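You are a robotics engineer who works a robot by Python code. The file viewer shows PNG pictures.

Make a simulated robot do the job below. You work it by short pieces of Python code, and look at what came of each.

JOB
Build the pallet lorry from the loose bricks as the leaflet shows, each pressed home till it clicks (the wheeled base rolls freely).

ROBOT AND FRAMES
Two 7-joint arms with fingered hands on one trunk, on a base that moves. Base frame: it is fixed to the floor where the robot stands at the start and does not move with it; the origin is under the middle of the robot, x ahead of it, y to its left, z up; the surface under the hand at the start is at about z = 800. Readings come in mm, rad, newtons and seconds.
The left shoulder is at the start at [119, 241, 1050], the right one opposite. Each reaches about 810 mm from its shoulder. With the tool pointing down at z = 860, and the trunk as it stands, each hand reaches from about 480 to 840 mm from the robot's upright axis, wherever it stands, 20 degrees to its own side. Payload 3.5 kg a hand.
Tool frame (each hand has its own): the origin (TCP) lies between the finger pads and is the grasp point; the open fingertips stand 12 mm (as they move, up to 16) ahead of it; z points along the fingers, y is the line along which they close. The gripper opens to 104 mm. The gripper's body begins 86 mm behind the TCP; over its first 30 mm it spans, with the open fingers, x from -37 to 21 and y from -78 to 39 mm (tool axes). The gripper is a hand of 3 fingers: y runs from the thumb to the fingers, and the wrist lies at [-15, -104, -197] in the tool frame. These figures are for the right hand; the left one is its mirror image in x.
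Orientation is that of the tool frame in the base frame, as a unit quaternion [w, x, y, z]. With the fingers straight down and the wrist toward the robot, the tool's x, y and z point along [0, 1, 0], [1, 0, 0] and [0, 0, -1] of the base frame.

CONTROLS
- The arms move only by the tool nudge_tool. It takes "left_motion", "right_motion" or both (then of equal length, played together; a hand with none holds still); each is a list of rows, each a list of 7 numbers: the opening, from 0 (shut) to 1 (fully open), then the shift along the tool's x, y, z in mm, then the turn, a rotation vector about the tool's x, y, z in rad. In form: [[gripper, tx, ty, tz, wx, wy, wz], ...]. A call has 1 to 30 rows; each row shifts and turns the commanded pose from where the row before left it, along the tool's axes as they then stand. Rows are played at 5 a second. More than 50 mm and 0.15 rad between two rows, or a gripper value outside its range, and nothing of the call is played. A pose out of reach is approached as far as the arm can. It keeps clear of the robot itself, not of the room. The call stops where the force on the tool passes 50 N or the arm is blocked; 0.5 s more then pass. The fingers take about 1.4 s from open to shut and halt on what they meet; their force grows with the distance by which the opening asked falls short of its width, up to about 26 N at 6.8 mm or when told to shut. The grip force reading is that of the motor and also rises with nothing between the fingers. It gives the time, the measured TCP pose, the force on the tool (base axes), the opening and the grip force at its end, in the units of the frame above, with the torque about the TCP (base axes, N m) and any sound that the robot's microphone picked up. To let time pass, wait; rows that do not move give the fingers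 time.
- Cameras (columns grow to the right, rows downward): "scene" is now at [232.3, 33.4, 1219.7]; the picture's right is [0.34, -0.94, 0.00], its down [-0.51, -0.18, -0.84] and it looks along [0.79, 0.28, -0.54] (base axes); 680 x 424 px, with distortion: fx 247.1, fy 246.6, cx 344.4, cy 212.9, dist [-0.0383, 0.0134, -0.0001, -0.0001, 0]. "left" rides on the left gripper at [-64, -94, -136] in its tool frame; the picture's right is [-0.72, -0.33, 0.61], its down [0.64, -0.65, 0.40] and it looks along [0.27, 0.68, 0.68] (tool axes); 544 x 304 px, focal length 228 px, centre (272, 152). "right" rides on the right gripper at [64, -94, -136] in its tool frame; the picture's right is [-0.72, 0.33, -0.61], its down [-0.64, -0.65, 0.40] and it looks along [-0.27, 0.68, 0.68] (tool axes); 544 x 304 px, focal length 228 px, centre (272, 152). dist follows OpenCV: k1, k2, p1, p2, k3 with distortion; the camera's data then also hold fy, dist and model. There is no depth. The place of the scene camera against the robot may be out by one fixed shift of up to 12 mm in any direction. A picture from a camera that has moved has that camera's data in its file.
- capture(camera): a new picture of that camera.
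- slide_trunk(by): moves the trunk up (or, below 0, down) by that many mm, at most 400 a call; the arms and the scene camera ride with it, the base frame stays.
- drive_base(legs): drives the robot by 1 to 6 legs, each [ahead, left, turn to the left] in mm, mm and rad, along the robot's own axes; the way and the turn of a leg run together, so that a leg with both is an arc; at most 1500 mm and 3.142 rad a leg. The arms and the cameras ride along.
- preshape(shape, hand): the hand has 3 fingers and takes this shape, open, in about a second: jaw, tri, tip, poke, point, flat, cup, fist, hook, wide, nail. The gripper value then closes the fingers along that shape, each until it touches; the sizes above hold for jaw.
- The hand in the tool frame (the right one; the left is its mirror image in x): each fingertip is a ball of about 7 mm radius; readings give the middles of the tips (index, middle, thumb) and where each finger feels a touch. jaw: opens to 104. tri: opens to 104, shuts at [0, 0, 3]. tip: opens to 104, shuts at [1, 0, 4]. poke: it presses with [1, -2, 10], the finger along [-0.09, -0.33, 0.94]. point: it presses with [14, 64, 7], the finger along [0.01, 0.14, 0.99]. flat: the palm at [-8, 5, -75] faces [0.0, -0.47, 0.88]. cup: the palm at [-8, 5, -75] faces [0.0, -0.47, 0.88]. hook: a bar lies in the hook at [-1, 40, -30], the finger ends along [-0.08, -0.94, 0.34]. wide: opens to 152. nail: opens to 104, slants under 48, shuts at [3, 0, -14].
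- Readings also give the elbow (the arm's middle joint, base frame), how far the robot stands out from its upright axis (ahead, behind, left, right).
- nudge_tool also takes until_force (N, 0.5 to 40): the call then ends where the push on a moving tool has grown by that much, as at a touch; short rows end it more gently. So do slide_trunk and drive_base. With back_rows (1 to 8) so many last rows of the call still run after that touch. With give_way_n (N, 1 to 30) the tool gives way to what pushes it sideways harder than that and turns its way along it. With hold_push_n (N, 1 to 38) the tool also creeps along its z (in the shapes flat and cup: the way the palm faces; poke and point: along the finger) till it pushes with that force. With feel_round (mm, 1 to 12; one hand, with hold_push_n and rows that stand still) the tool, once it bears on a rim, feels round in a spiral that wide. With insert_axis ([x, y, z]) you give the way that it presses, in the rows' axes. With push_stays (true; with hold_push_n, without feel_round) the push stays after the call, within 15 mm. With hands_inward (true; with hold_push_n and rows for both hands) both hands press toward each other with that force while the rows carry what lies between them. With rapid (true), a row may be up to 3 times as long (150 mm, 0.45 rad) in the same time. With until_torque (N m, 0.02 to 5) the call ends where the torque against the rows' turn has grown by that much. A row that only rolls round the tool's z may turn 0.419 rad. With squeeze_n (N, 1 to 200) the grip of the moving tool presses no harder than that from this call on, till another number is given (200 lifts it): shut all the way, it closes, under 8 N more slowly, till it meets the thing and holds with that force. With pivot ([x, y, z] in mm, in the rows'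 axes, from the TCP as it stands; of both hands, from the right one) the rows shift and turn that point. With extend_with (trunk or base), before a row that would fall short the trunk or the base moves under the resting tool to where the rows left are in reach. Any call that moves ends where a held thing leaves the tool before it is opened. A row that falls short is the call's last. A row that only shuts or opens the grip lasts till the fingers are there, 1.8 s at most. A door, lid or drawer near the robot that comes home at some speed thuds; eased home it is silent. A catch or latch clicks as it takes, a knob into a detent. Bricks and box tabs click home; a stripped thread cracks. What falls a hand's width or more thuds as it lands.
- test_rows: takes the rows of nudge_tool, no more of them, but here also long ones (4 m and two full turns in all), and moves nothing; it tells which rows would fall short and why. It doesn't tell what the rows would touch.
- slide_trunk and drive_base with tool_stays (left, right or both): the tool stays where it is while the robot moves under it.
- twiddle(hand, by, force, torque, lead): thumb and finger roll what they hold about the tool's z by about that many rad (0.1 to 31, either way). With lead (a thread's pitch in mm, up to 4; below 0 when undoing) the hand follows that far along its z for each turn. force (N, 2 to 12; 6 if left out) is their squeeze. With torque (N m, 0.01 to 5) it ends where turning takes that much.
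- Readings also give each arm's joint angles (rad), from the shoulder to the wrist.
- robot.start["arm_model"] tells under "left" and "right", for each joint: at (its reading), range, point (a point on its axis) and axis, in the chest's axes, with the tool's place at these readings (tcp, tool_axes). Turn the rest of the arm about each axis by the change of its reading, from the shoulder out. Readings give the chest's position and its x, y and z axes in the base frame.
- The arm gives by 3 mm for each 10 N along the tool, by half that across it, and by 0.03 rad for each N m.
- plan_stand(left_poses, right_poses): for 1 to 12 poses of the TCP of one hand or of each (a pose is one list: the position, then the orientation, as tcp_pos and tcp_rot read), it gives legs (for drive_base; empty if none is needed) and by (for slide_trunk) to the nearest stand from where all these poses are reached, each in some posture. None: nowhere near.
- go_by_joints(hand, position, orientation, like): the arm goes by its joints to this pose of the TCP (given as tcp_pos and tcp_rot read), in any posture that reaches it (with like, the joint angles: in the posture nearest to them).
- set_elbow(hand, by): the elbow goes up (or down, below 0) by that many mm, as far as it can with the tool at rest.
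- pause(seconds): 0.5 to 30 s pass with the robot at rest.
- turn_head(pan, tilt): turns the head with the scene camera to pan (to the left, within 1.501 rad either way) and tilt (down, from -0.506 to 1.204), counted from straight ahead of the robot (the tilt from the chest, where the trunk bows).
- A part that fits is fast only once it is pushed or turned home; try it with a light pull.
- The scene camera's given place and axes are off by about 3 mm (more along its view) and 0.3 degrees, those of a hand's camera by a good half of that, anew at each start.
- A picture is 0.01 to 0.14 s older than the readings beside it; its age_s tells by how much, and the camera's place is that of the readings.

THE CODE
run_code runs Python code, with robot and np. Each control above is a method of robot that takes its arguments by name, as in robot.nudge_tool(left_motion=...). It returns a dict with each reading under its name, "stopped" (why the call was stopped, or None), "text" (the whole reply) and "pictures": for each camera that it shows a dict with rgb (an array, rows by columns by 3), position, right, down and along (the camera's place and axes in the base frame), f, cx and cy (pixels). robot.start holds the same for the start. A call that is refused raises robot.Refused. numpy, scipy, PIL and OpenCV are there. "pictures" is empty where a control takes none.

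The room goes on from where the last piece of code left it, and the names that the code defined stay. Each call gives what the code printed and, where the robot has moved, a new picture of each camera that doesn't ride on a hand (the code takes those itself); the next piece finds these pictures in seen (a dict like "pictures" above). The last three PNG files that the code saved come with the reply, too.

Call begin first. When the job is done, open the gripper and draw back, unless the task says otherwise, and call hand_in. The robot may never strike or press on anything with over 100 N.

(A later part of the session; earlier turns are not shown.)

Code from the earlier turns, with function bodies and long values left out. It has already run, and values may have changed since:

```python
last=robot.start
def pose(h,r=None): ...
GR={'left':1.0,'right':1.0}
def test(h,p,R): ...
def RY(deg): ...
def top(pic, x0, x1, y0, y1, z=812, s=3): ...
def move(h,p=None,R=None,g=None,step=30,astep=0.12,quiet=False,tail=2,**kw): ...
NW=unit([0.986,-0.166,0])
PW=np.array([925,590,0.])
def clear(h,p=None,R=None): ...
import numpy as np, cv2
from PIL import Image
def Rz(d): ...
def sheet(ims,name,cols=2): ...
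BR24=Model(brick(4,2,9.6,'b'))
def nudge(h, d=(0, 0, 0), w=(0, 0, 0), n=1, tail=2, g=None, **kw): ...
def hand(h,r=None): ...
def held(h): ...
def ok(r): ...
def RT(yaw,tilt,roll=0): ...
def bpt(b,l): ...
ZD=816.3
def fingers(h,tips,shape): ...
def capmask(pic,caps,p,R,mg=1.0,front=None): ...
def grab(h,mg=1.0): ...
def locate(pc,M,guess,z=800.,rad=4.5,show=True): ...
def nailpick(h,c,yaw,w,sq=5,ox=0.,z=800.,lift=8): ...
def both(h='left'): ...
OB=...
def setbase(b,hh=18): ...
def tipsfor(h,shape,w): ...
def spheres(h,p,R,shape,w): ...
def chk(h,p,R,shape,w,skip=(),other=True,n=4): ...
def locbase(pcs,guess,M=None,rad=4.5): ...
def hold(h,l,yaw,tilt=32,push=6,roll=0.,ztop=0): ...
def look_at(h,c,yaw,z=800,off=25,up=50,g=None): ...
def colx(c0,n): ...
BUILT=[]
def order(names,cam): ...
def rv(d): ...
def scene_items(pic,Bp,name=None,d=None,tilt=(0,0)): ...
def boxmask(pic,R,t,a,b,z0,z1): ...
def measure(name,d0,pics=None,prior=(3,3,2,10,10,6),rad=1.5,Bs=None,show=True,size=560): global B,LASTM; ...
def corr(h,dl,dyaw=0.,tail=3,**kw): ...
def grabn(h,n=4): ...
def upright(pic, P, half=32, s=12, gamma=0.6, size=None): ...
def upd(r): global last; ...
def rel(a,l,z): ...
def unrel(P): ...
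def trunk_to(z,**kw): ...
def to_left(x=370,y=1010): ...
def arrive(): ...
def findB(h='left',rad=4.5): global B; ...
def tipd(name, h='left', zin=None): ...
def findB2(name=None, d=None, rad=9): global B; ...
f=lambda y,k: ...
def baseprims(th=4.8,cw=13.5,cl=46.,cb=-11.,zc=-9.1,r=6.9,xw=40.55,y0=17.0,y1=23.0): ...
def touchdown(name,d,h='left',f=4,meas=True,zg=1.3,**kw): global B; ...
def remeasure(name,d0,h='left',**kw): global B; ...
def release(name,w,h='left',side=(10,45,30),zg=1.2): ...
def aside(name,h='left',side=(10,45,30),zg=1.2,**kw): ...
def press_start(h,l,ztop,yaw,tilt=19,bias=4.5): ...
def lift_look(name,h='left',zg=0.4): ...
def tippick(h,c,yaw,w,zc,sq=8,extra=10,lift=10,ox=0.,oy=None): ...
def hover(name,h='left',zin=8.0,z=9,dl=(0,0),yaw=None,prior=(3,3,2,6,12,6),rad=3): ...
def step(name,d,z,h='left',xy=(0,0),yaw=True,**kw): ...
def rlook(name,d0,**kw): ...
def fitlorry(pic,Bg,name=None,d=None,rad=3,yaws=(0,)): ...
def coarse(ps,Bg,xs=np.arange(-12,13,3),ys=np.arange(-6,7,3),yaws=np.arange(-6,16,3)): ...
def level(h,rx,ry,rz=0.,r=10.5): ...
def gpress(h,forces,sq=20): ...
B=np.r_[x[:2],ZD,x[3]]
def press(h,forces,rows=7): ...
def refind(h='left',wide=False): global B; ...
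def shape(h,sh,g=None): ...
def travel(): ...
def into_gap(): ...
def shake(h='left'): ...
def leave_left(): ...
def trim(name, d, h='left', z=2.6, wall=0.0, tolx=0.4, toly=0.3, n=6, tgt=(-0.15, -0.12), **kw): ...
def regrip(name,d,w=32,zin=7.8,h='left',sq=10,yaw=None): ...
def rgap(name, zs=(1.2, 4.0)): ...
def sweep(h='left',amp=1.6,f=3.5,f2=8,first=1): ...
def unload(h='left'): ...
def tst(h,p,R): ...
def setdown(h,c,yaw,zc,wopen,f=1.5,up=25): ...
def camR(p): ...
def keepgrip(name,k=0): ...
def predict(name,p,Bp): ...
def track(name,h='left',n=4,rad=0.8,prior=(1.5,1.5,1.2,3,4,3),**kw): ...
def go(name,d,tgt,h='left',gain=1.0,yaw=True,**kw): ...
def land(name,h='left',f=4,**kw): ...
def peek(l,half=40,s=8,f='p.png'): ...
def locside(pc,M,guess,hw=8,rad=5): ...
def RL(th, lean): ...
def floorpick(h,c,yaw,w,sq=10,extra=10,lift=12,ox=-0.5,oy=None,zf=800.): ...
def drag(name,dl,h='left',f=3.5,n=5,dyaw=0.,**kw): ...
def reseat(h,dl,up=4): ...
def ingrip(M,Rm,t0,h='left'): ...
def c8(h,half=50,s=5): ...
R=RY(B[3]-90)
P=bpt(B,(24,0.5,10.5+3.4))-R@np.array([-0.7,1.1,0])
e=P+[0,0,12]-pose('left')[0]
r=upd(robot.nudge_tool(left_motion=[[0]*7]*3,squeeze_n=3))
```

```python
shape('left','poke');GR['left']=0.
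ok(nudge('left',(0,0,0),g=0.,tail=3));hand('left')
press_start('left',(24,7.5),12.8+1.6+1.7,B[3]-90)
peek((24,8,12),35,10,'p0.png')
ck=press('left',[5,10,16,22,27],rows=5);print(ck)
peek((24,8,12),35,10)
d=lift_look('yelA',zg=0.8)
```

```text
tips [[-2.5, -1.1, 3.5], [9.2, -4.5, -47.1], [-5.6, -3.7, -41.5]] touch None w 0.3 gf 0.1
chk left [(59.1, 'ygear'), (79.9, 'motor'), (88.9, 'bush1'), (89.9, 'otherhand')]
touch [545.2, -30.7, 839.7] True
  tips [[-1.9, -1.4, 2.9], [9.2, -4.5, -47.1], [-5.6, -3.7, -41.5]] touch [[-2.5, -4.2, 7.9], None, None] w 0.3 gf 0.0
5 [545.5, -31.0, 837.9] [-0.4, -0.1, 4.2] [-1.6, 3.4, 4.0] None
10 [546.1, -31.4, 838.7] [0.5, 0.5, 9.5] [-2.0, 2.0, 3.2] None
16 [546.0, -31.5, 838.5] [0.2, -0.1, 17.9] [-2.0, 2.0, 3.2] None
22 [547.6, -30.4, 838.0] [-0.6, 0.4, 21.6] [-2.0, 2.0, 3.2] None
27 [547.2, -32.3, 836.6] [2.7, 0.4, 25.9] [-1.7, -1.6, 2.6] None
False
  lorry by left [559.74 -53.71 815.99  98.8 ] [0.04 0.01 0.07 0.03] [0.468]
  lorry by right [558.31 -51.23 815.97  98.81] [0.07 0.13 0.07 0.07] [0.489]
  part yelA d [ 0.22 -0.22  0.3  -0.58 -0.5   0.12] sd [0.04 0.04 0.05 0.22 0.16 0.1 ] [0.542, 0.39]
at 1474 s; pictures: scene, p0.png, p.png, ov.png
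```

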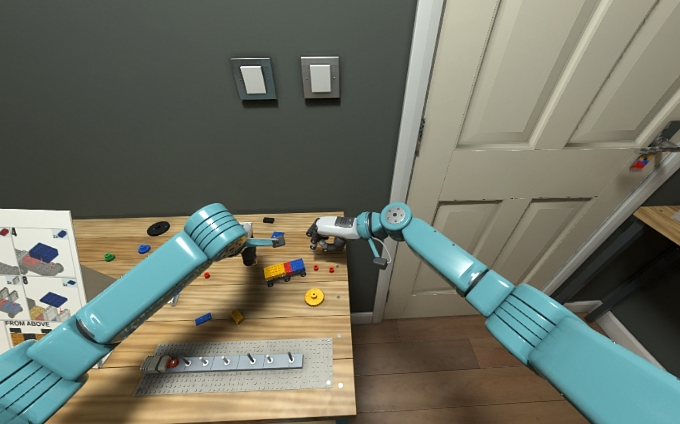

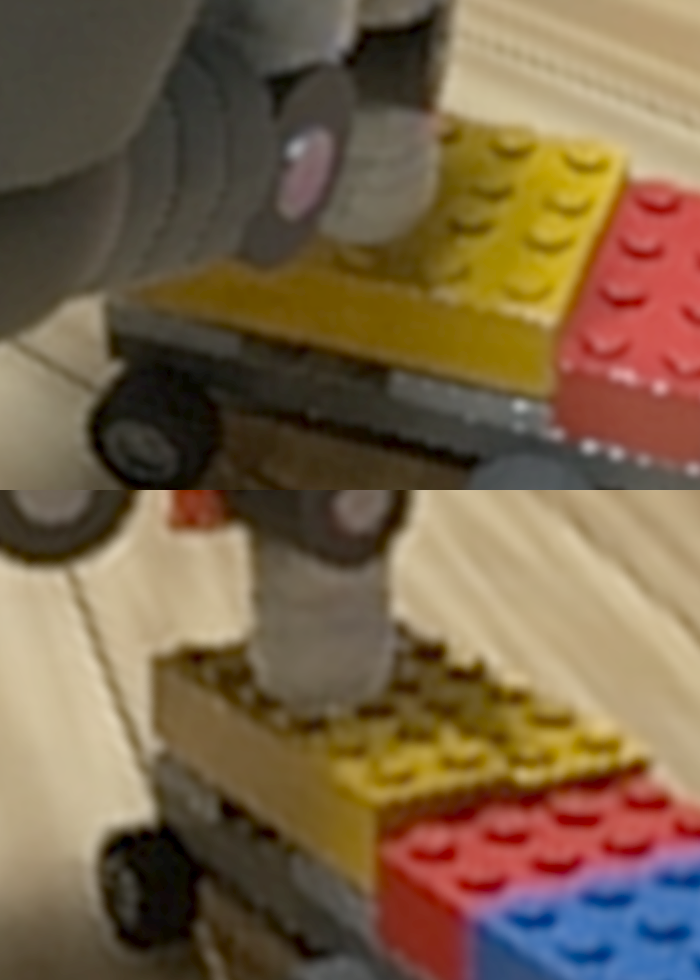

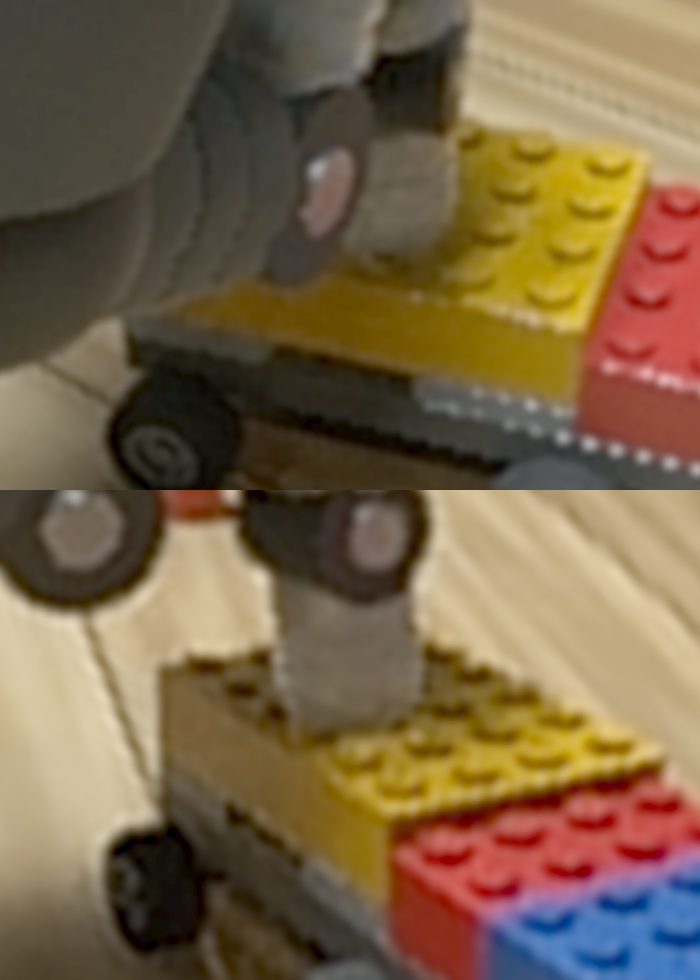

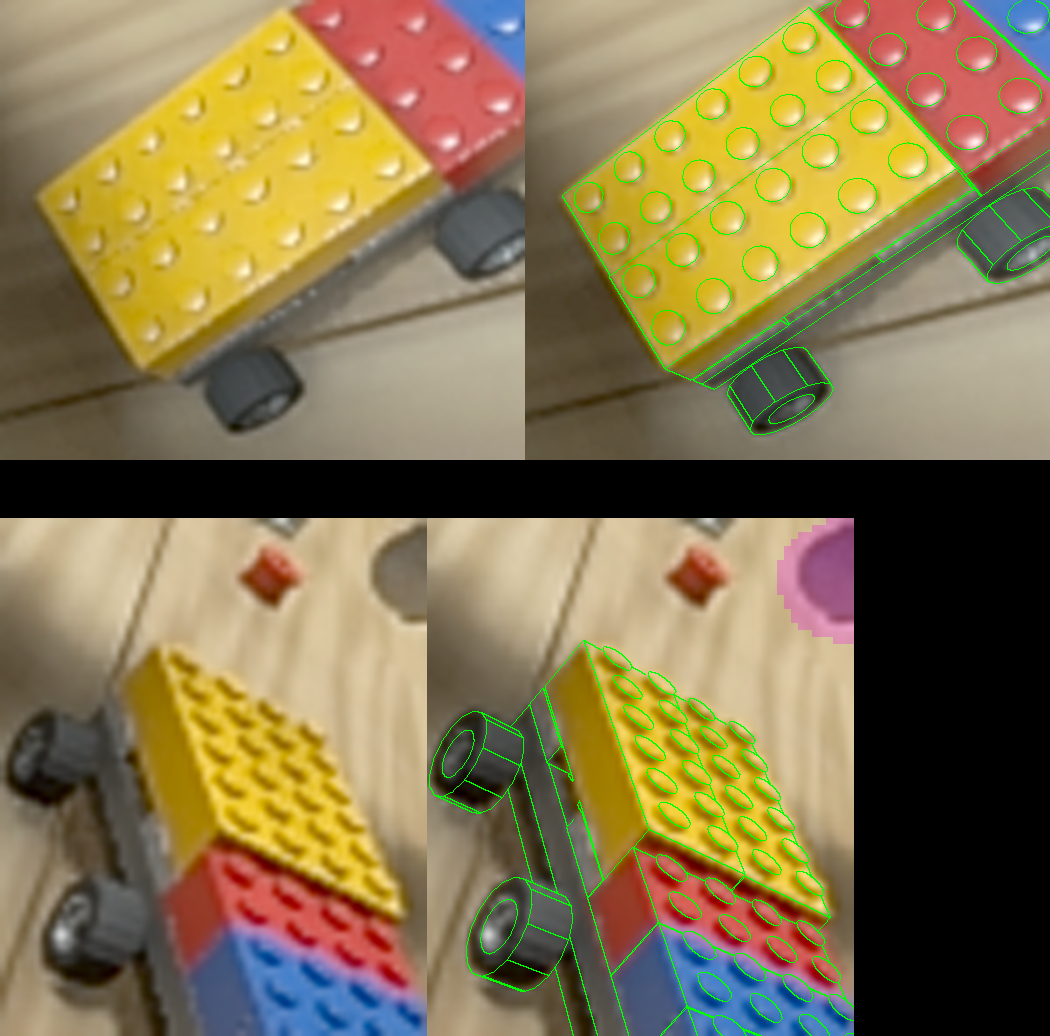

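```python
press_start('left',(33,7.5),12.8+0.3+1.7,B[3]-90)
ck=press('left',[6,13,20,25,29,32],rows=5);print(ck)
peek((24,8,12),35,10)
d=lift_look('yelA',zg=0.2)
```

```text
chk left [(64.8, 'ygear'), (77.9, 'motor'), (91.5, 'y24'), (97.1, 'bush1')]
touch [542.4, -23.3, 839.2] True
  tips [[-2.6, 0.1, 3.3], [9.2, -4.5, -47.1], [-5.5, -2.6, -40.9]] touch [[-2.9, -1.3, 8.3], None, None] w 0.3 gf 0.1
6 [540.6, -23.6, 839.3] [-0.7, -0.1, 6.9] [-1.9, 0.7, 3.2] None
13 [540.7, -23.9, 839.1] [-1.2, -1.0, 13.8] [-1.9, 0.7, 3.2] None
20 [540.8, -24.0, 839.2] [-2.1, 0.0, 20.4] [-1.9, 0.7, 3.2] None
25 [542.0, -22.3, 838.2] [-1.5, -0.5, 24.2] [-1.9, 0.7, 3.2] None
29 [542.1, -22.6, 838.2] [-1.7, 0.0, 29.8] [-2.0, -1.1, 3.4] None
   !!! 1486.5 heard: click
32 [542.5, -22.6, 838.3] [-1.2, 1.0, 33.0] [-1.9, 2.1, 2.8] None
True
  lorry by left [553.85 -51.36 814.3  103.5 ] [0.06 0.03 0.13 0.06] [0.76]
  lorry by right [551.88 -49.78 815.99 105.91] [0.09 0.18 0.11 0.08] [0.558]
  part yelA d [ 1.02 -0.44 -0.33 -0.29 -0.59  1.32] sd [0.1  0.1  0.07 0.4  0.19 0.23] [0.872, 0.403]
at 1491 s; pictures: scene, p.png, ov.png
```

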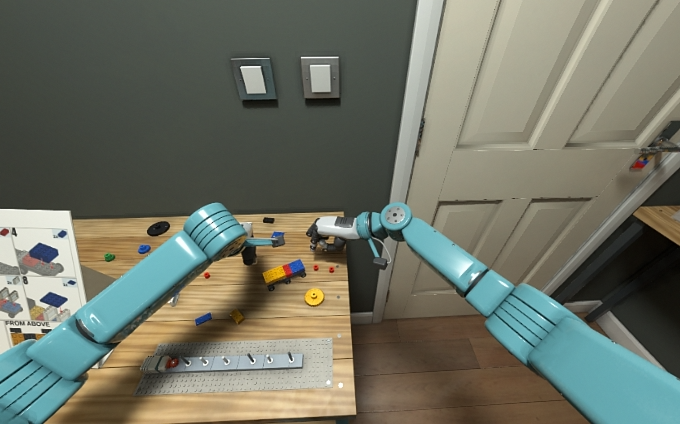

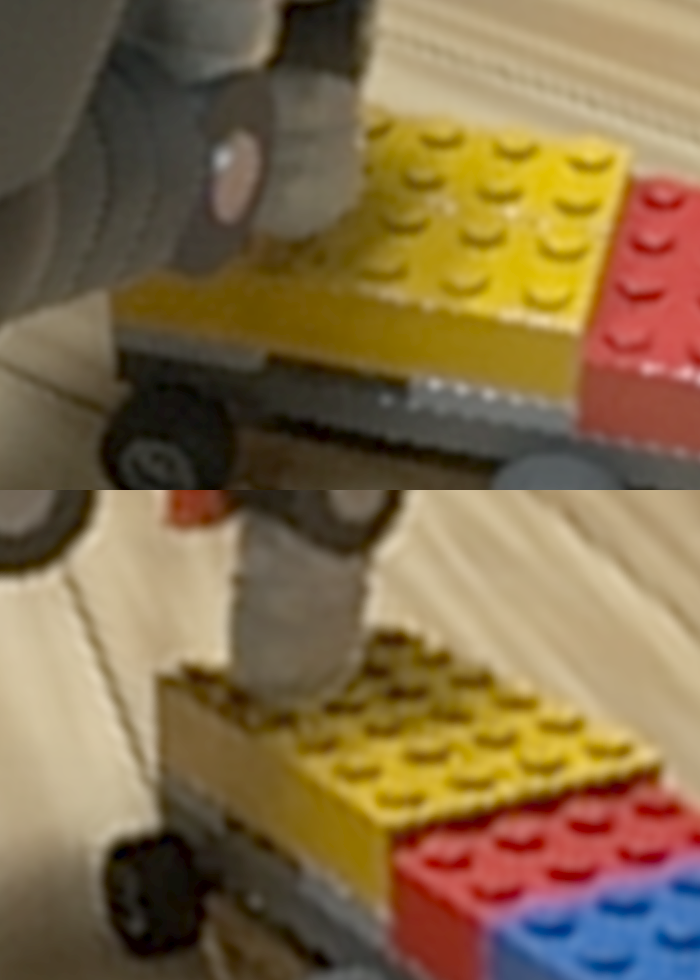

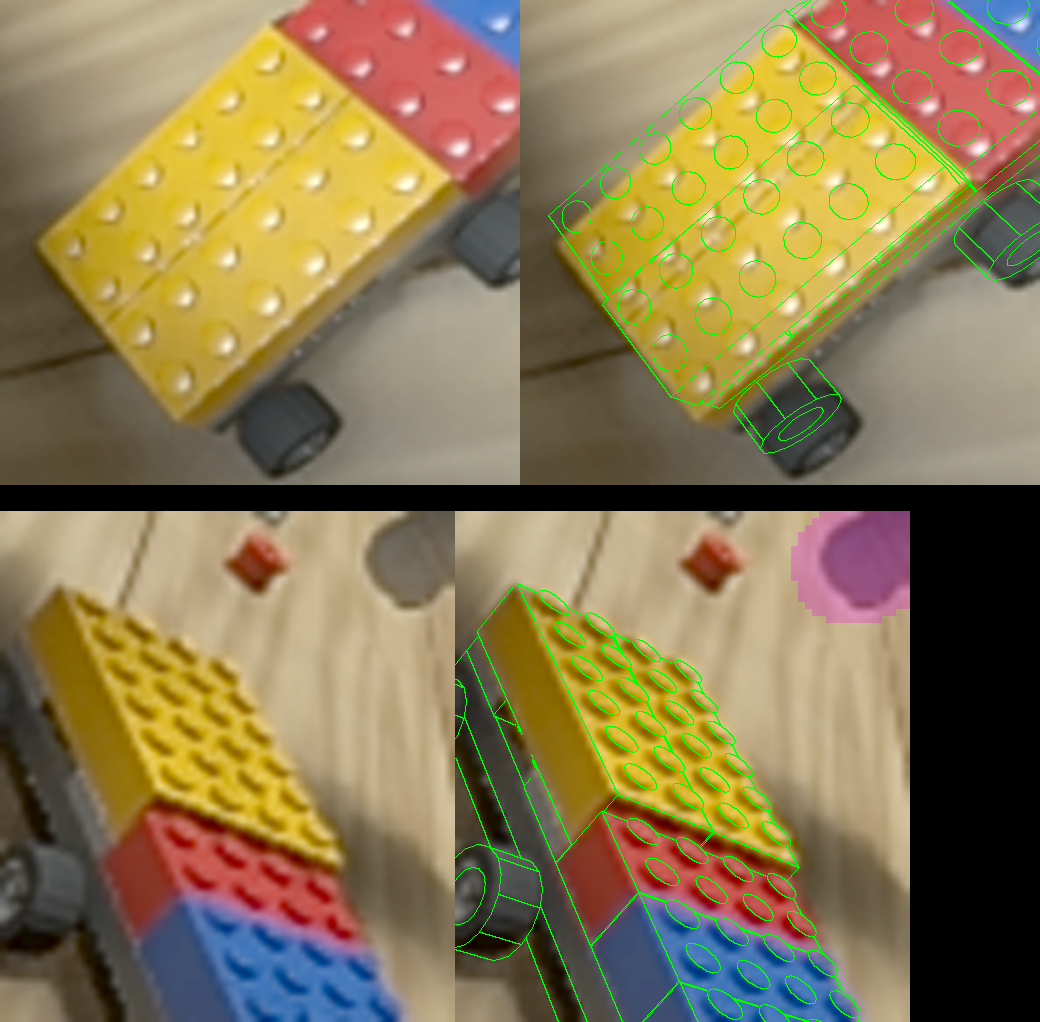

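```python
BUILT.append('yelA');B[:]=[552,-53,ZD,106]
p_,x=refind('left');d=remeasure('yelA',[0,0,0,0,0,0]);setbase(B,hh=31)
def wallgap(h,p,R,sh,w):
    S=spheres(h,np.array(p,float),R,sh,w);return float(((PW-S[:,:3])@NW-S[:,3]).min())
for th in(-15,):
    for tl in(0,4):
        print(th,tl,wallgap('left',(776,-6,812),RT(th,tl),'tip',26));chk('left',(776,-6,812),RT(th,tl),'tip',26,skip=('black',))
print(PW,NW)
for a in fingers('left',tipsfor('left','tip',26),'tip'): print(a)
```

```text
lorry [551.28 -51.51 815.37 106.42] [0.548]
  lorry by left [551.2  -51.51 815.47 106.46] [0.03 0.01 0.06 0.02] [0.481]
  lorry by right [551.31 -50.31 816.28 106.43] [0.07 0.13 0.07 0.06] [0.475]
  part yelA d [-0.04 -0.96  0.08 -1.29 -0.55  0.32] sd [0.04 0.07 0.05 0.34 0.16 0.12] [0.589, 0.404]
-15 0 0.6598296671946802
chk left [(30.9, 'p44'), (34.0, 'beige'), (35.6, 'beam'), (85.0, 'otherhand')]
-15 4 3.1640368988236265
chk left [(29.7, 'p44'), (32.3, 'beige'), (35.5, 'beam'), (79.1, 'otherhand')]
[925. 590.   0.] [ 0.99 -0.17  0.  ]
(array([  0. , -20.5,   2.8]), array([  0. , -32.5, -17.7]), 7.5, 9.5)
(array([  0. , -32.5, -17.7]), array([  0. , -39.5, -47.7]), 9.5, 11)
(array([  0. , -39.5, -47.7]), array([  0., -40., -90.]), 11, 19)
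(array([ 0. , 20. ,  3.8]), array([ 0. , 30. , -9.7]), 7, 7.5)
(array([ 0. , 30. , -9.7]), array([  0. ,  39. , -34.7]), 7.5, 8.5)
(array([  0. ,  39. , -34.7]), array([ -6.,  35., -80.]), 8.5, 10)
(array([  9. ,  -3.5, -47. ]), array([ 10.,   5., -32.]), 7, 7.5)
(array([ 10.,   5., -32.]), array([ 12.,  32., -32.]), 7.5, 8.5)
(array([ 12.,  32., -32.]), array([ 14.,  35., -80.]), 8.5, 10)
at 1491 s; pictures: ov.png
```

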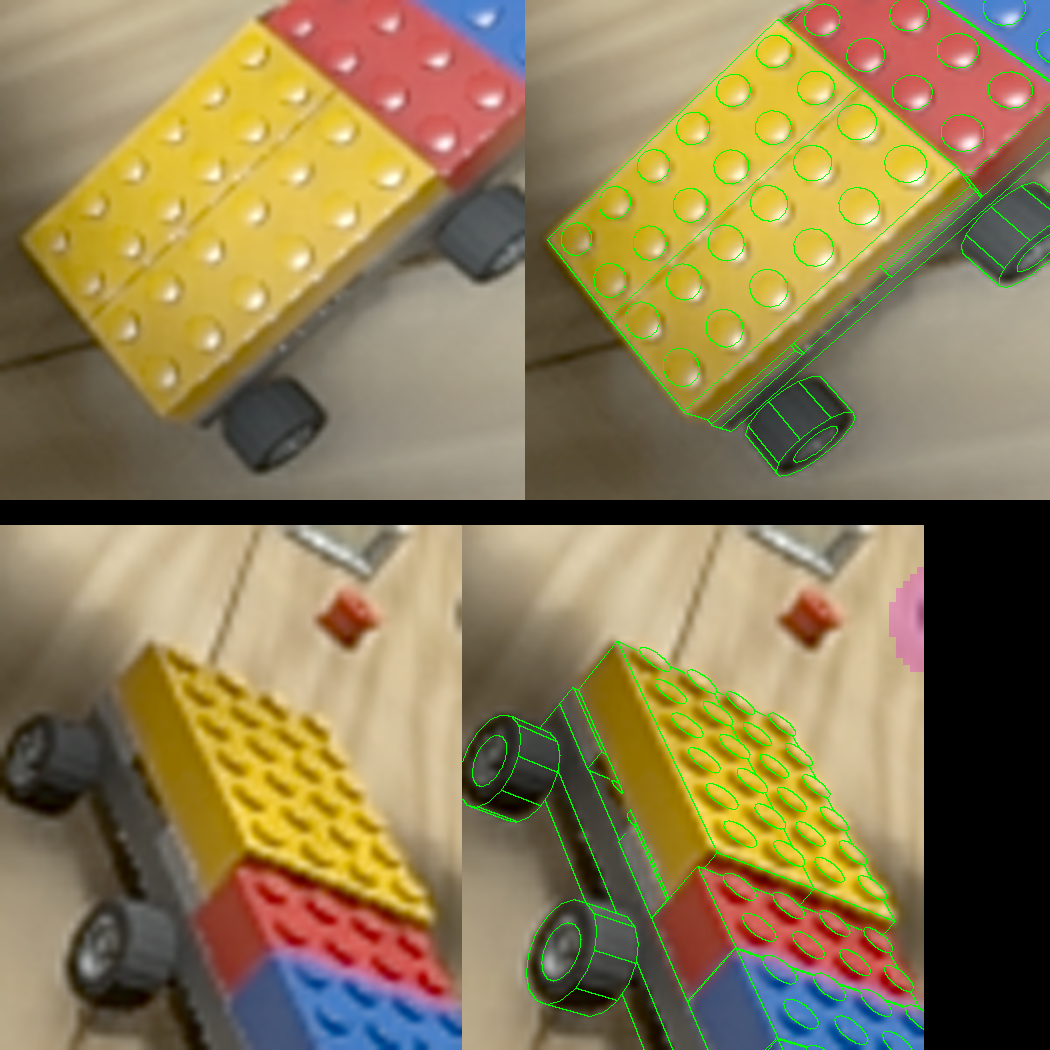

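```python
ok(nudge('right',(-30,-110,60),n=4));clear('right')
ok(move('left',(690,10,880),RT(-15,19),quiet=True));clear('left')
ok(trunk_to(1075,tool_stays='both'));print(last['left_elbow'],last['right_elbow']);clear('left')
Rk=RT(-15,12);P=np.array([755,25,862.]);print(wallgap('left',P,Rk,'tip',10))
ok(move('left',P,Rk,quiet=True,step=15,tail=3));clear('left');print(last['left_elbow'])
pc=grabn('left',3);x,ov=locate(pc,BR24,[776,-6,75],rad=6);sheet([ov,np.clip(pc['rgb'],0,255).astype(np.uint8)],'ov.png',1)
Image.fromarray(np.clip(top(pc,680,860,-90,90,z=800,s=4),0,255).astype(np.uint8)).save('p.png')
```

```text
right (wall,leaflet) {'tcp': (228, 524), 'wrist': (262, 690), 'cam': (328, 632), 'fore': (347, 728), 'elbow': (517, 822)}
left (wall,leaflet) {'tcp': (135, 334), 'wrist': (296, 198), 'cam': (274, 289), 'fore': (375, 153), 'elbow': (531, 168)}
[366.9, 265.0, 934.8] [246.6, -533.5, 933.4]
left (wall,leaflet) {'tcp': (135, 336), 'wrist': (296, 200), 'cam': (273, 291), 'fore': (363, 145), 'elbow': (496, 105)}
39.66439732120938
left (wall,leaflet) {'tcp': (74, 371), 'wrist': (214, 203), 'cam': (200, 294), 'fore': (296, 145), 'elbow': (458, 103)}
[398.4, 225.3, 958.0]
loc [770.99  -7.66  70.65] [0.06 0.05 0.28] [0.369]
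at 1498 s; pictures: scene, ov.png, p.png
```

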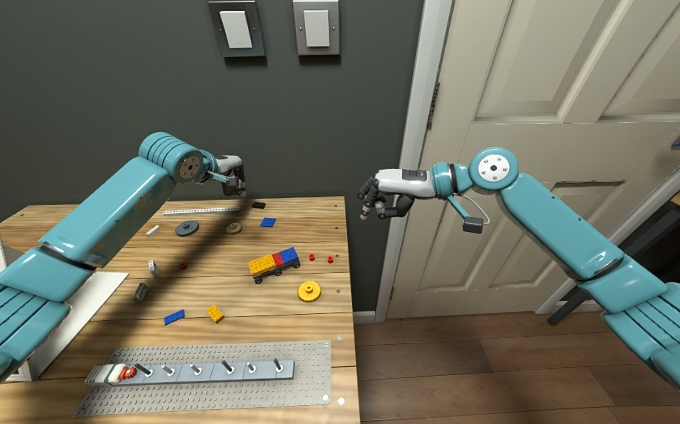

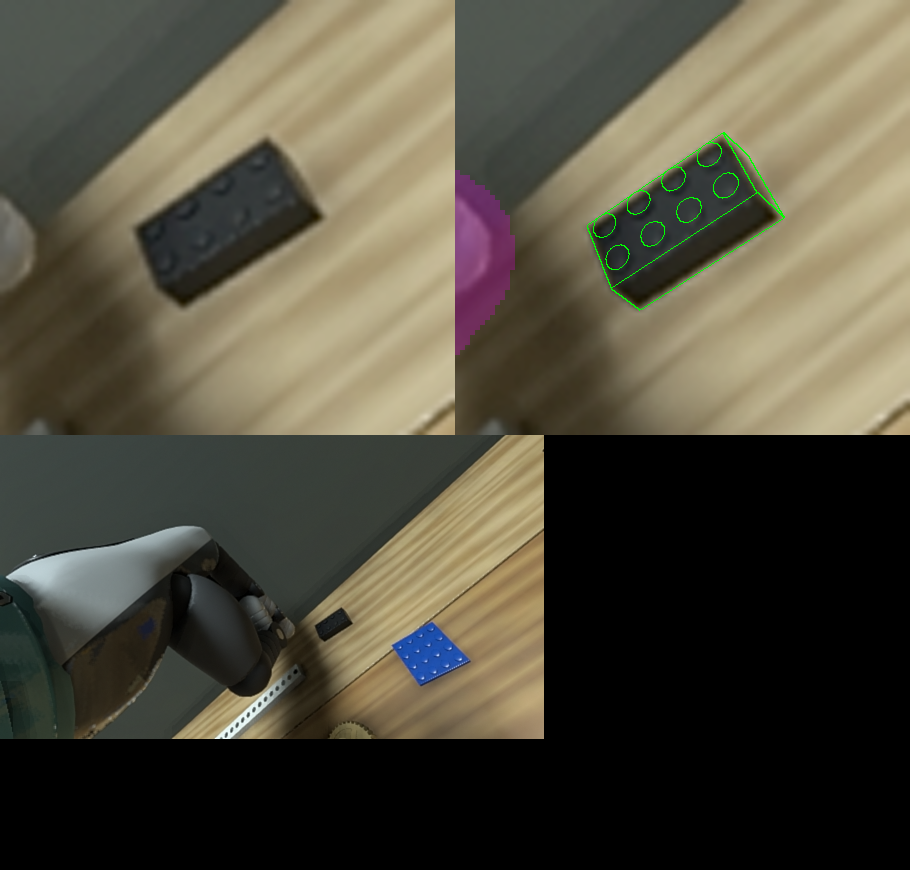

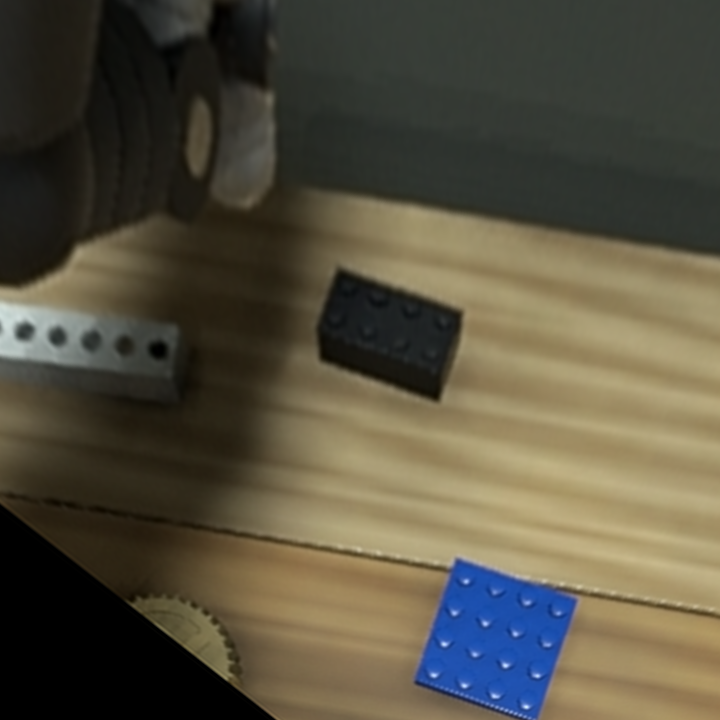

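```python
bk=x.copy();th=bk[2]-90;n_=np.array([np.cos(np.radians(th)),np.sin(np.radians(th)),0])
Rk=RT(th,19,roll=-5);tp=np.array([-2.2,2.0,2.6])
Pb=np.r_[bk[:2],809]+n_*20.5;P=Pb-Rk@tp
print(wallgap('left',P,Rk,'poke',0));chk('left',P,Rk,'poke',0,skip=('black',));chk('left',P-n_*35,Rk,'poke',0,skip=('black',));print(test('left',P,Rk)['text'].split('\n')[0][:200])
ok(move('left',P+[0,0,30],Rk,quiet=True,step=12,tail=3,until_force=4));clear('left')
ok(move('left',P+[0,0,16],Rk,quiet=True,step=12,tail=3,until_force=3))
e=P-pose('left')[0];e[2]=0
r=nudge('left',np.array([0,0,-19])+e*0.5,n=16,tail=0,until_force=2);print(r['left_tcp_pos'],P,r['stopped'] is not None);hand('left')
sheet([upright(grabn('left',2),np.r_[bk[:2],805],half=40,s=9)],'ov.png',1)
```

```text
3.7322284787295974
chk left [(36.2, 'p44'), (38.6, 'beige'), (43.8, 'beam'), (89.2, 'base')]
chk left [(22.9, 'beige'), (24.4, 'p44'), (37.3, 'beam'), (71.1, 'base')]
every row is in reach
left (wall,leaflet) {'tcp': (33, 422), 'wrist': (187, 223), 'cam': (175, 314), 'fore': (275, 163), 'elbow': (452, 117)}
[788.1, -11.6, 808.9] [788.62 -11.29 810.62] False
  tips [[-2.0, -0.4, 3.0], [9.2, -4.5, -47.1], [-6.4, -2.6, -41.5]] touch [[-3.6, 2.3, 10.2], None, None] w 0.3 gf 0.0
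at 1506 s; pictures: scene, ov.png
```

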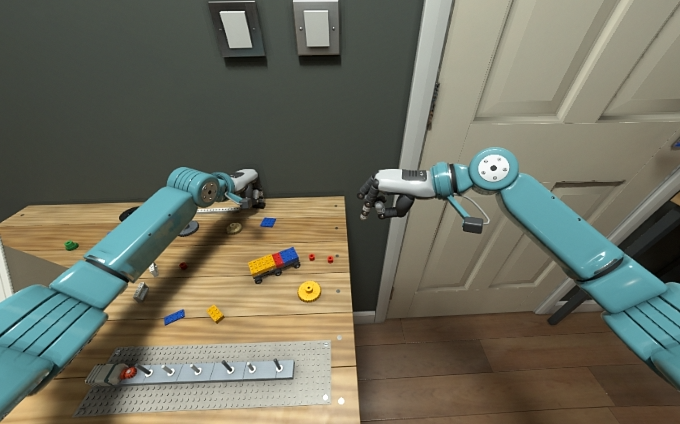

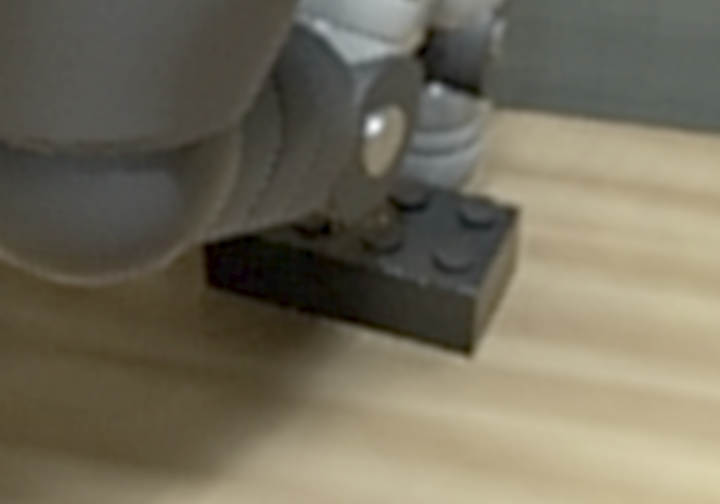

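```python
nudge('left',(0,0,1.3),tail=1)
r=nudge('left',-n_*34,n=17,tail=1,until_force=4);print(r['left_tcp_pos'],r['stopped']);hand('left')
ok(nudge('left',n_*3,tail=0));ok(nudge('left',(0,0,30),n=3,tail=0))
ok(move('left',(725,25,865),RT(th,8),quiet=True));shape('left','tip',g=26/104)
pc=look_at('left',bk[:2]-n_[:2]*29,th,up=48,off=22)
x,ov=locate(pc,BR24,np.r_[bk[:2]-n_[:2]*29,bk[2]],rad=7);sheet([ov],'ov.png',1);print(last['left_elbow'])
```

```text
[755.3, 0.3, 808.6] None
  tips [[-1.8, 0.0, 3.0], [9.2, -4.5, -47.1], [-6.4, -2.6, -41.5]] touch [[-1.7, -1.2, 9.0], None, None] w 0.3 gf 0.1
left (wall,leaflet) {'tcp': (76, 375), 'wrist': (176, 220), 'cam': (180, 296), 'fore': (263, 159), 'elbow': (436, 118)}
loc [744.86   2.71  63.35] [0.05 0.05 0.25] [0.429]
[415.6, 193.9, 981.6]
at 1518 s; pictures: scene, ov.png
```

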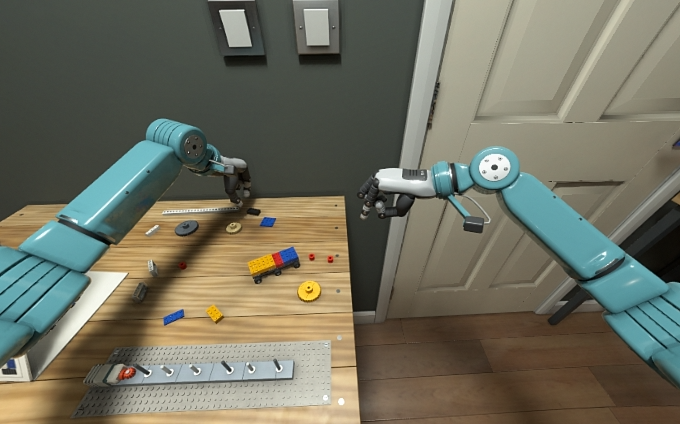

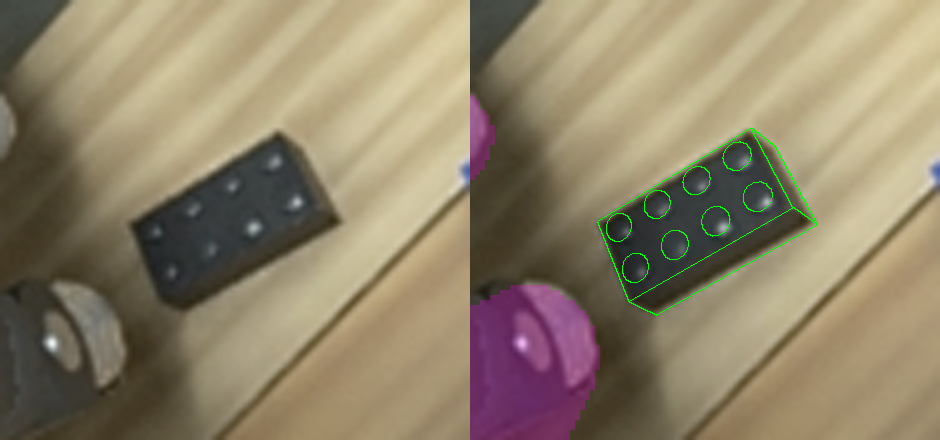

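```python
bk=x.copy();th=bk[2]-90;del OB['black']
print(wallgap('left',(*bk[:2],812),RY(th),'tip',26));m=chk('left',(*bk[:2],812),RY(th),'tip',26);assert m>2
S=(632,-15)
chk('left',(*S,812),RY(-74),'tip',28);chk('left',(*S,812),RY(16),'tip',43);print(test('left',(*S,812),RY(-74))['text'].split('\n')[0][:200]);clear('left',(*S,812),RY(-74))
floorpick('left',bk[:2],th,16,sq=8,lift=14)
ok(move('left',(690,8,830),RY(-50),step=15,astep=0.1,quiet=True,tail=0));clear('left')
ok(move('left',(*S,826),RY(-74),step=15,astep=0.1,quiet=True));clear('left');hand('left')
setdown('left',S,-74,812,28,up=35)
ok(move('left',(625,-5,865),RY(-10),quiet=True,g=43/104))
ok(trunk_to(1165,tool_stays='both'));print(last['left_elbow'])
pc=look_at('left',S,14,up=48,off=22)
x,ov=locate(pc,BR24,[*S,16],rad=6);sheet([ov],'ov.png',1)
```

```text
32.56602735061398
chk left [(7.6, 'beige'), (26.7, 'p44'), (40.2, 'beam'), (109.8, 'base')]
chk left [(37.1, 'p44'), (45.1, 'beige'), (56.8, 'wheels'), (62.5, 'base')]
chk left [(19.0, 'wheels'), (19.9, 'base'), (21.5, 'p44'), (26.9, 'beige')]
every row is in reach
left (wall,leaflet) {'tcp': (188, 355), 'wrist': (219, 194), 'cam': (286, 222), 'fore': (292, 148), 'elbow': (436, 118)}
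floor [743.0, 2.8, 812.7] True want [744.1    3.65 811.8 ]
  tips [[-0.5, 19.9, 4.1], [9.2, -4.5, -47.1], [-0.6, -20.9, 3.0]] touch [None, None, [-4.3, -24.3, 12.4]] w 27.8 gf 0.2
shut [743.0, 2.9, 812.6] [0.1, -0.1, 0.5] None
  tips [[0.1, 12.3, 2.8], [8.9, -4.5, -54.6], [0.2, -13.2, 3.2]] touch [[0.2, 8.8, 3.8], None, [-0.1, -7.0, 3.1]] w 14.3 gf 7.6
lift [741.7, 2.6, 825.6] None
  tips [[0.1, 12.3, 2.8], [8.0, -3.2, -58.7], [0.5, -12.7, 3.6]] touch [[-0.1, 9.0, 3.0], None, [0.1, -7.3, 3.4]] w 14.4 gf 7.7
left (wall,leaflet) {'tcp': (132, 358), 'wrist': (202, 189), 'cam': (246, 242), 'fore': (287, 131), 'elbow': (457, 99)}
left (wall,leaflet) {'tcp': (189, 349), 'wrist': (220, 189), 'cam': (287, 219), 'fore': (304, 133), 'elbow': (472, 103)}
  tips [[0.1, 12.3, 2.8], [8.0, -3.2, -58.7], [0.5, -12.7, 3.6]] touch [[-0.7, 8.7, 3.2], None, [0.5, -7.2, 3.9]] w 14.4 gf 8.1
down [632.4, -14.1, 812.0] True
  tips [[-1.2, 18.6, 3.1], [9.1, -3.3, -48.2], [-0.4, -16.6, 2.2]] touch [[-4.9, 20.3, 11.9], None, None] w 27.1 gf 0.1
[341.2, 228.2, 1004.8]
left (wall,leaflet) {'tcp': (197, 323), 'wrist': (300, 270), 'cam': (259, 351), 'fore': (371, 215), 'elbow': (513, 173)}
loc [635.7  -15.88  16.81] [0.05 0.05 0.25] [0.516]
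at 1542 s; pictures: scene, ov.png
```

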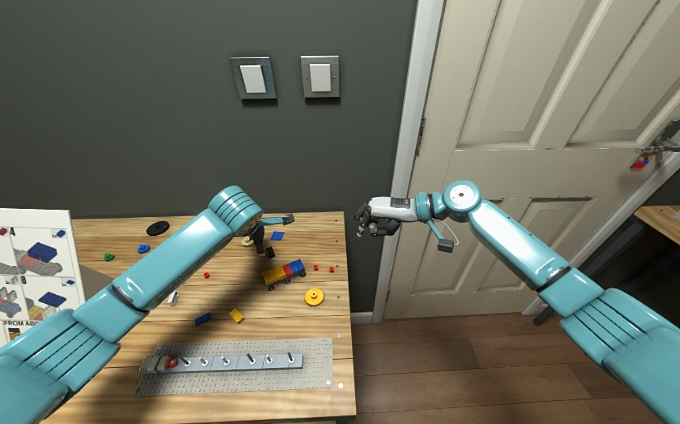

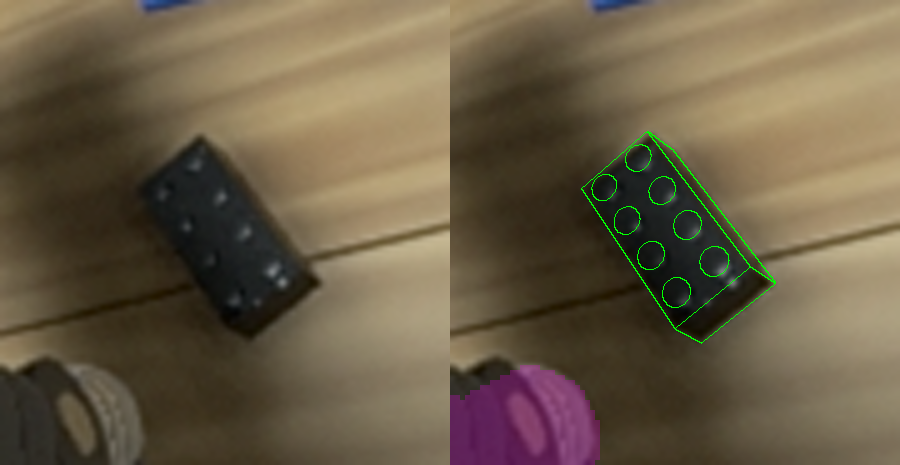

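```python
bk=x.copy()
m=chk('left',(*bk[:2],812),RY(bk[2]),'tip',42);assert m>2
floorpick('left',bk[:2],bk[2],32,sq=9,lift=14,ox=-0.7)
ok(nudge('left',(0,0,30),n=3,tail=0))
def observe(l=(-63,-14,40),dth=-33,tilt=32):
    Ro=RT(B[3]+dth,tilt);po=bpt(B,l);m=chk('right',po,Ro,last['right_shape'],last['right_grip_width']);assert m>8
    ok(move('right',po+Rz(B[3])@np.array([-40,10,18]),Ro,quiet=True));ok(move('right',po,Ro,quiet=True,step=12))
observe((-63,-14,44))
d=hover('black',zin=8.5,z=7);keepgrip('black')
```

```text
chk left [(18.9, 'p44'), (22.3, 'wheels'), (23.6, 'base'), (27.0, 'beige')]
floor [636.6, -15.3, 812.4] True want [634.44 -15.53 811.8 ]
  tips [[0.5, 27.9, 4.4], [9.0, -3.8, -47.2], [0.1, -29.1, 3.6]] touch [None, None, [-3.5, -33.0, 12.1]] w 41.6 gf 0.0
shut [636.6, -15.1, 812.5] [-0.4, 0.4, 0.5] None
  tips [[0.6, 21.6, 3.4], [8.1, -4.3, -49.8], [0.1, -20.8, 2.6]] touch [[0.2, 17.0, 3.9], None, [-0.6, -15.4, 3.9]] w 28.3 gf 8.1
lift [634.8, -16.3, 826.6] None
  tips [[-0.9, 21.3, 3.4], [9.8, -2.7, -58.6], [0.1, -19.7, 2.4]] touch [[-1.3, 16.9, 4.2], None, [0.0, -15.0, 3.4]] w 27.8 gf 8.6
chk right [(10.6, 'otherhand'), (22.6, 'base'), (38.5, 'wheels'), (45.6, 'bush1')]
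chk left [(62.2, 'ygear'), (64.0, 'otherhand'), (94.2, 'bush1'), (94.2, 'y24')]
  tips [[-0.9, 21.3, 3.4], [9.4, -1.4, -59.2], [-1.2, -20.0, 3.2]] touch [[-1.3, 17.0, 4.0], None, [-1.1, -14.6, 3.4]] w 28.0 gf 8.8
  lorry by left [551.75 -52.19 815.01 106.27] [0.06 0.03 0.11 0.05] [0.514]
  lorry by right [550.24 -49.99 815.1  106.3 ] [0.06 0.13 0.09 0.06] [0.453]
  part black d [-0.65  1.09  6.74  0.06  6.6   1.23] sd [0.09 0.12 0.06 0.32 0.33 0.35] [0.66, 0.283]
at 1557 s; pictures: scene, ov.png
```

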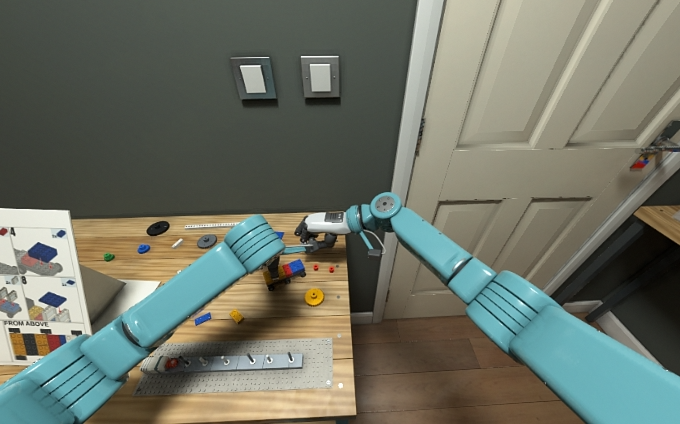

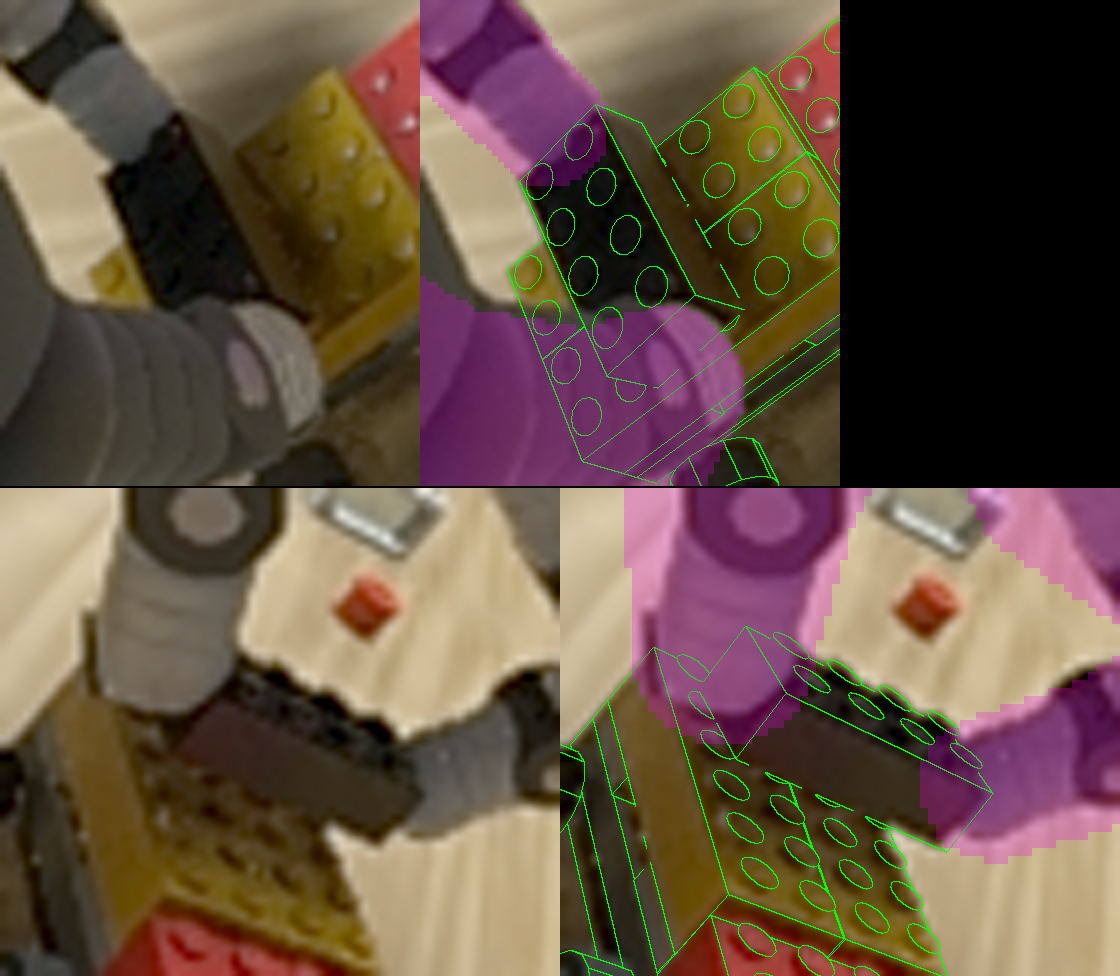

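```python
level('left',0,-5,-0.9,r=11)
d=track('black',rad=1.2);keepgrip('black')
d=go('black',d,(0,0,3.0));keepgrip('black')
```

```text
lorry by left [551.42 -51.61 815.39 106.14] [0.507]
  lorry by right [550.18 -50.03 815.08 106.31] [0.445]
  by grip [-0.8   0.74  6.05 -0.12  1.69  0.52]
  part black d [-1.29  1.44  6.65  0.76  2.53  1.53] sd [0.09 0.1  0.05 0.27 0.36 0.34] [0.689, 0.271]
[540.7, -27.7, 843.5] [1.2, 0.4, 0.1] None
  lorry by left [550.91 -52.18 815.49 106.33] [0.508]
  lorry by right [550.18 -50.08 815.11 106.3 ] [0.442]
  by grip [0.47 0.32 3.15 0.82 2.54 0.46]
  part black d [ 1.46  0.03  2.77  0.89 -0.67 -0.99] sd [0.1  0.09 0.06 0.26 0.45 0.36] [0.691, 0.282]
at 1560 s; pictures: scene, ov.png
```

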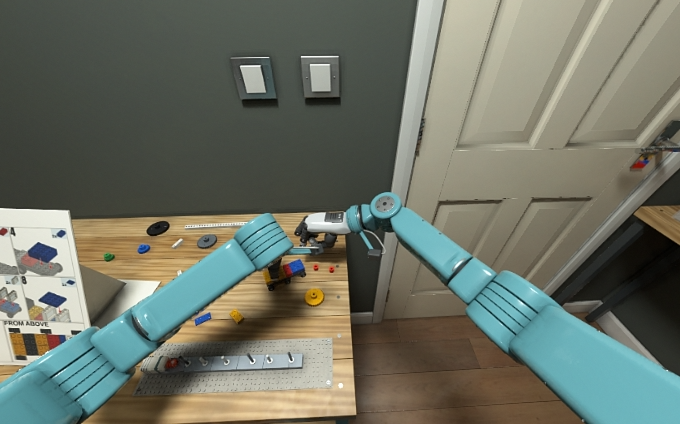

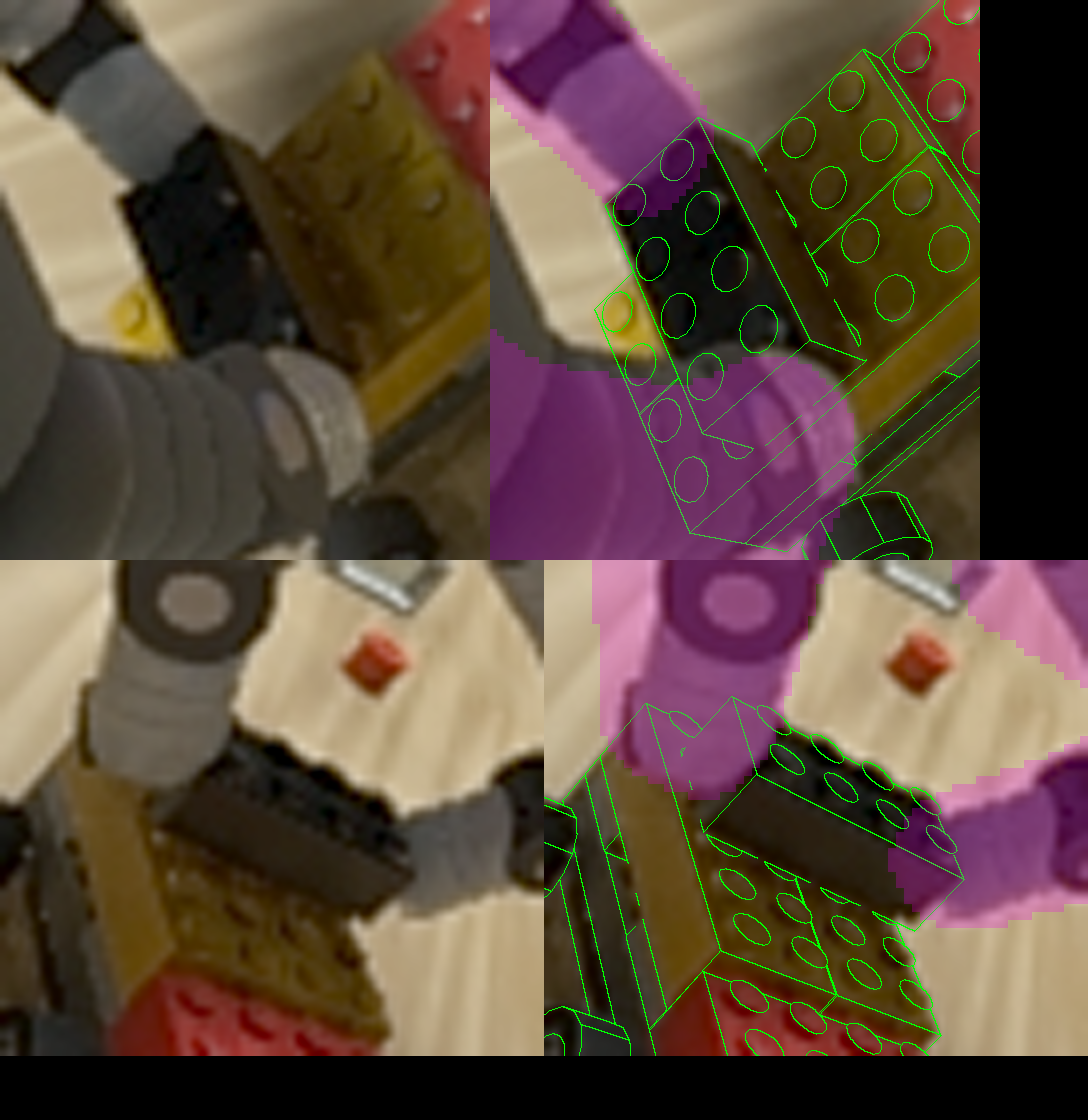

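```python
r=corr('left',(-1.15,0,-0.3),n=2,until_force=3)
d=track('black',rad=0.8,prior=(1.5,1.5,1.2,2,2,2))
```

```text
lorry by left [551.36 -52.12 815.28 106.26] [0.514]
  lorry by right [550.18 -50.06 815.13 106.29] [0.441]
  by grip [ 0.52  0.56  3.06  0.94 -0.65 -1.01]
  part black d [ 0.65  0.61  2.8   1.1  -0.67 -0.83] sd [0.1  0.11 0.06 0.33 0.45 0.35] [0.719, 0.274]
at 1561 s; pictures: scene, ov.png
```

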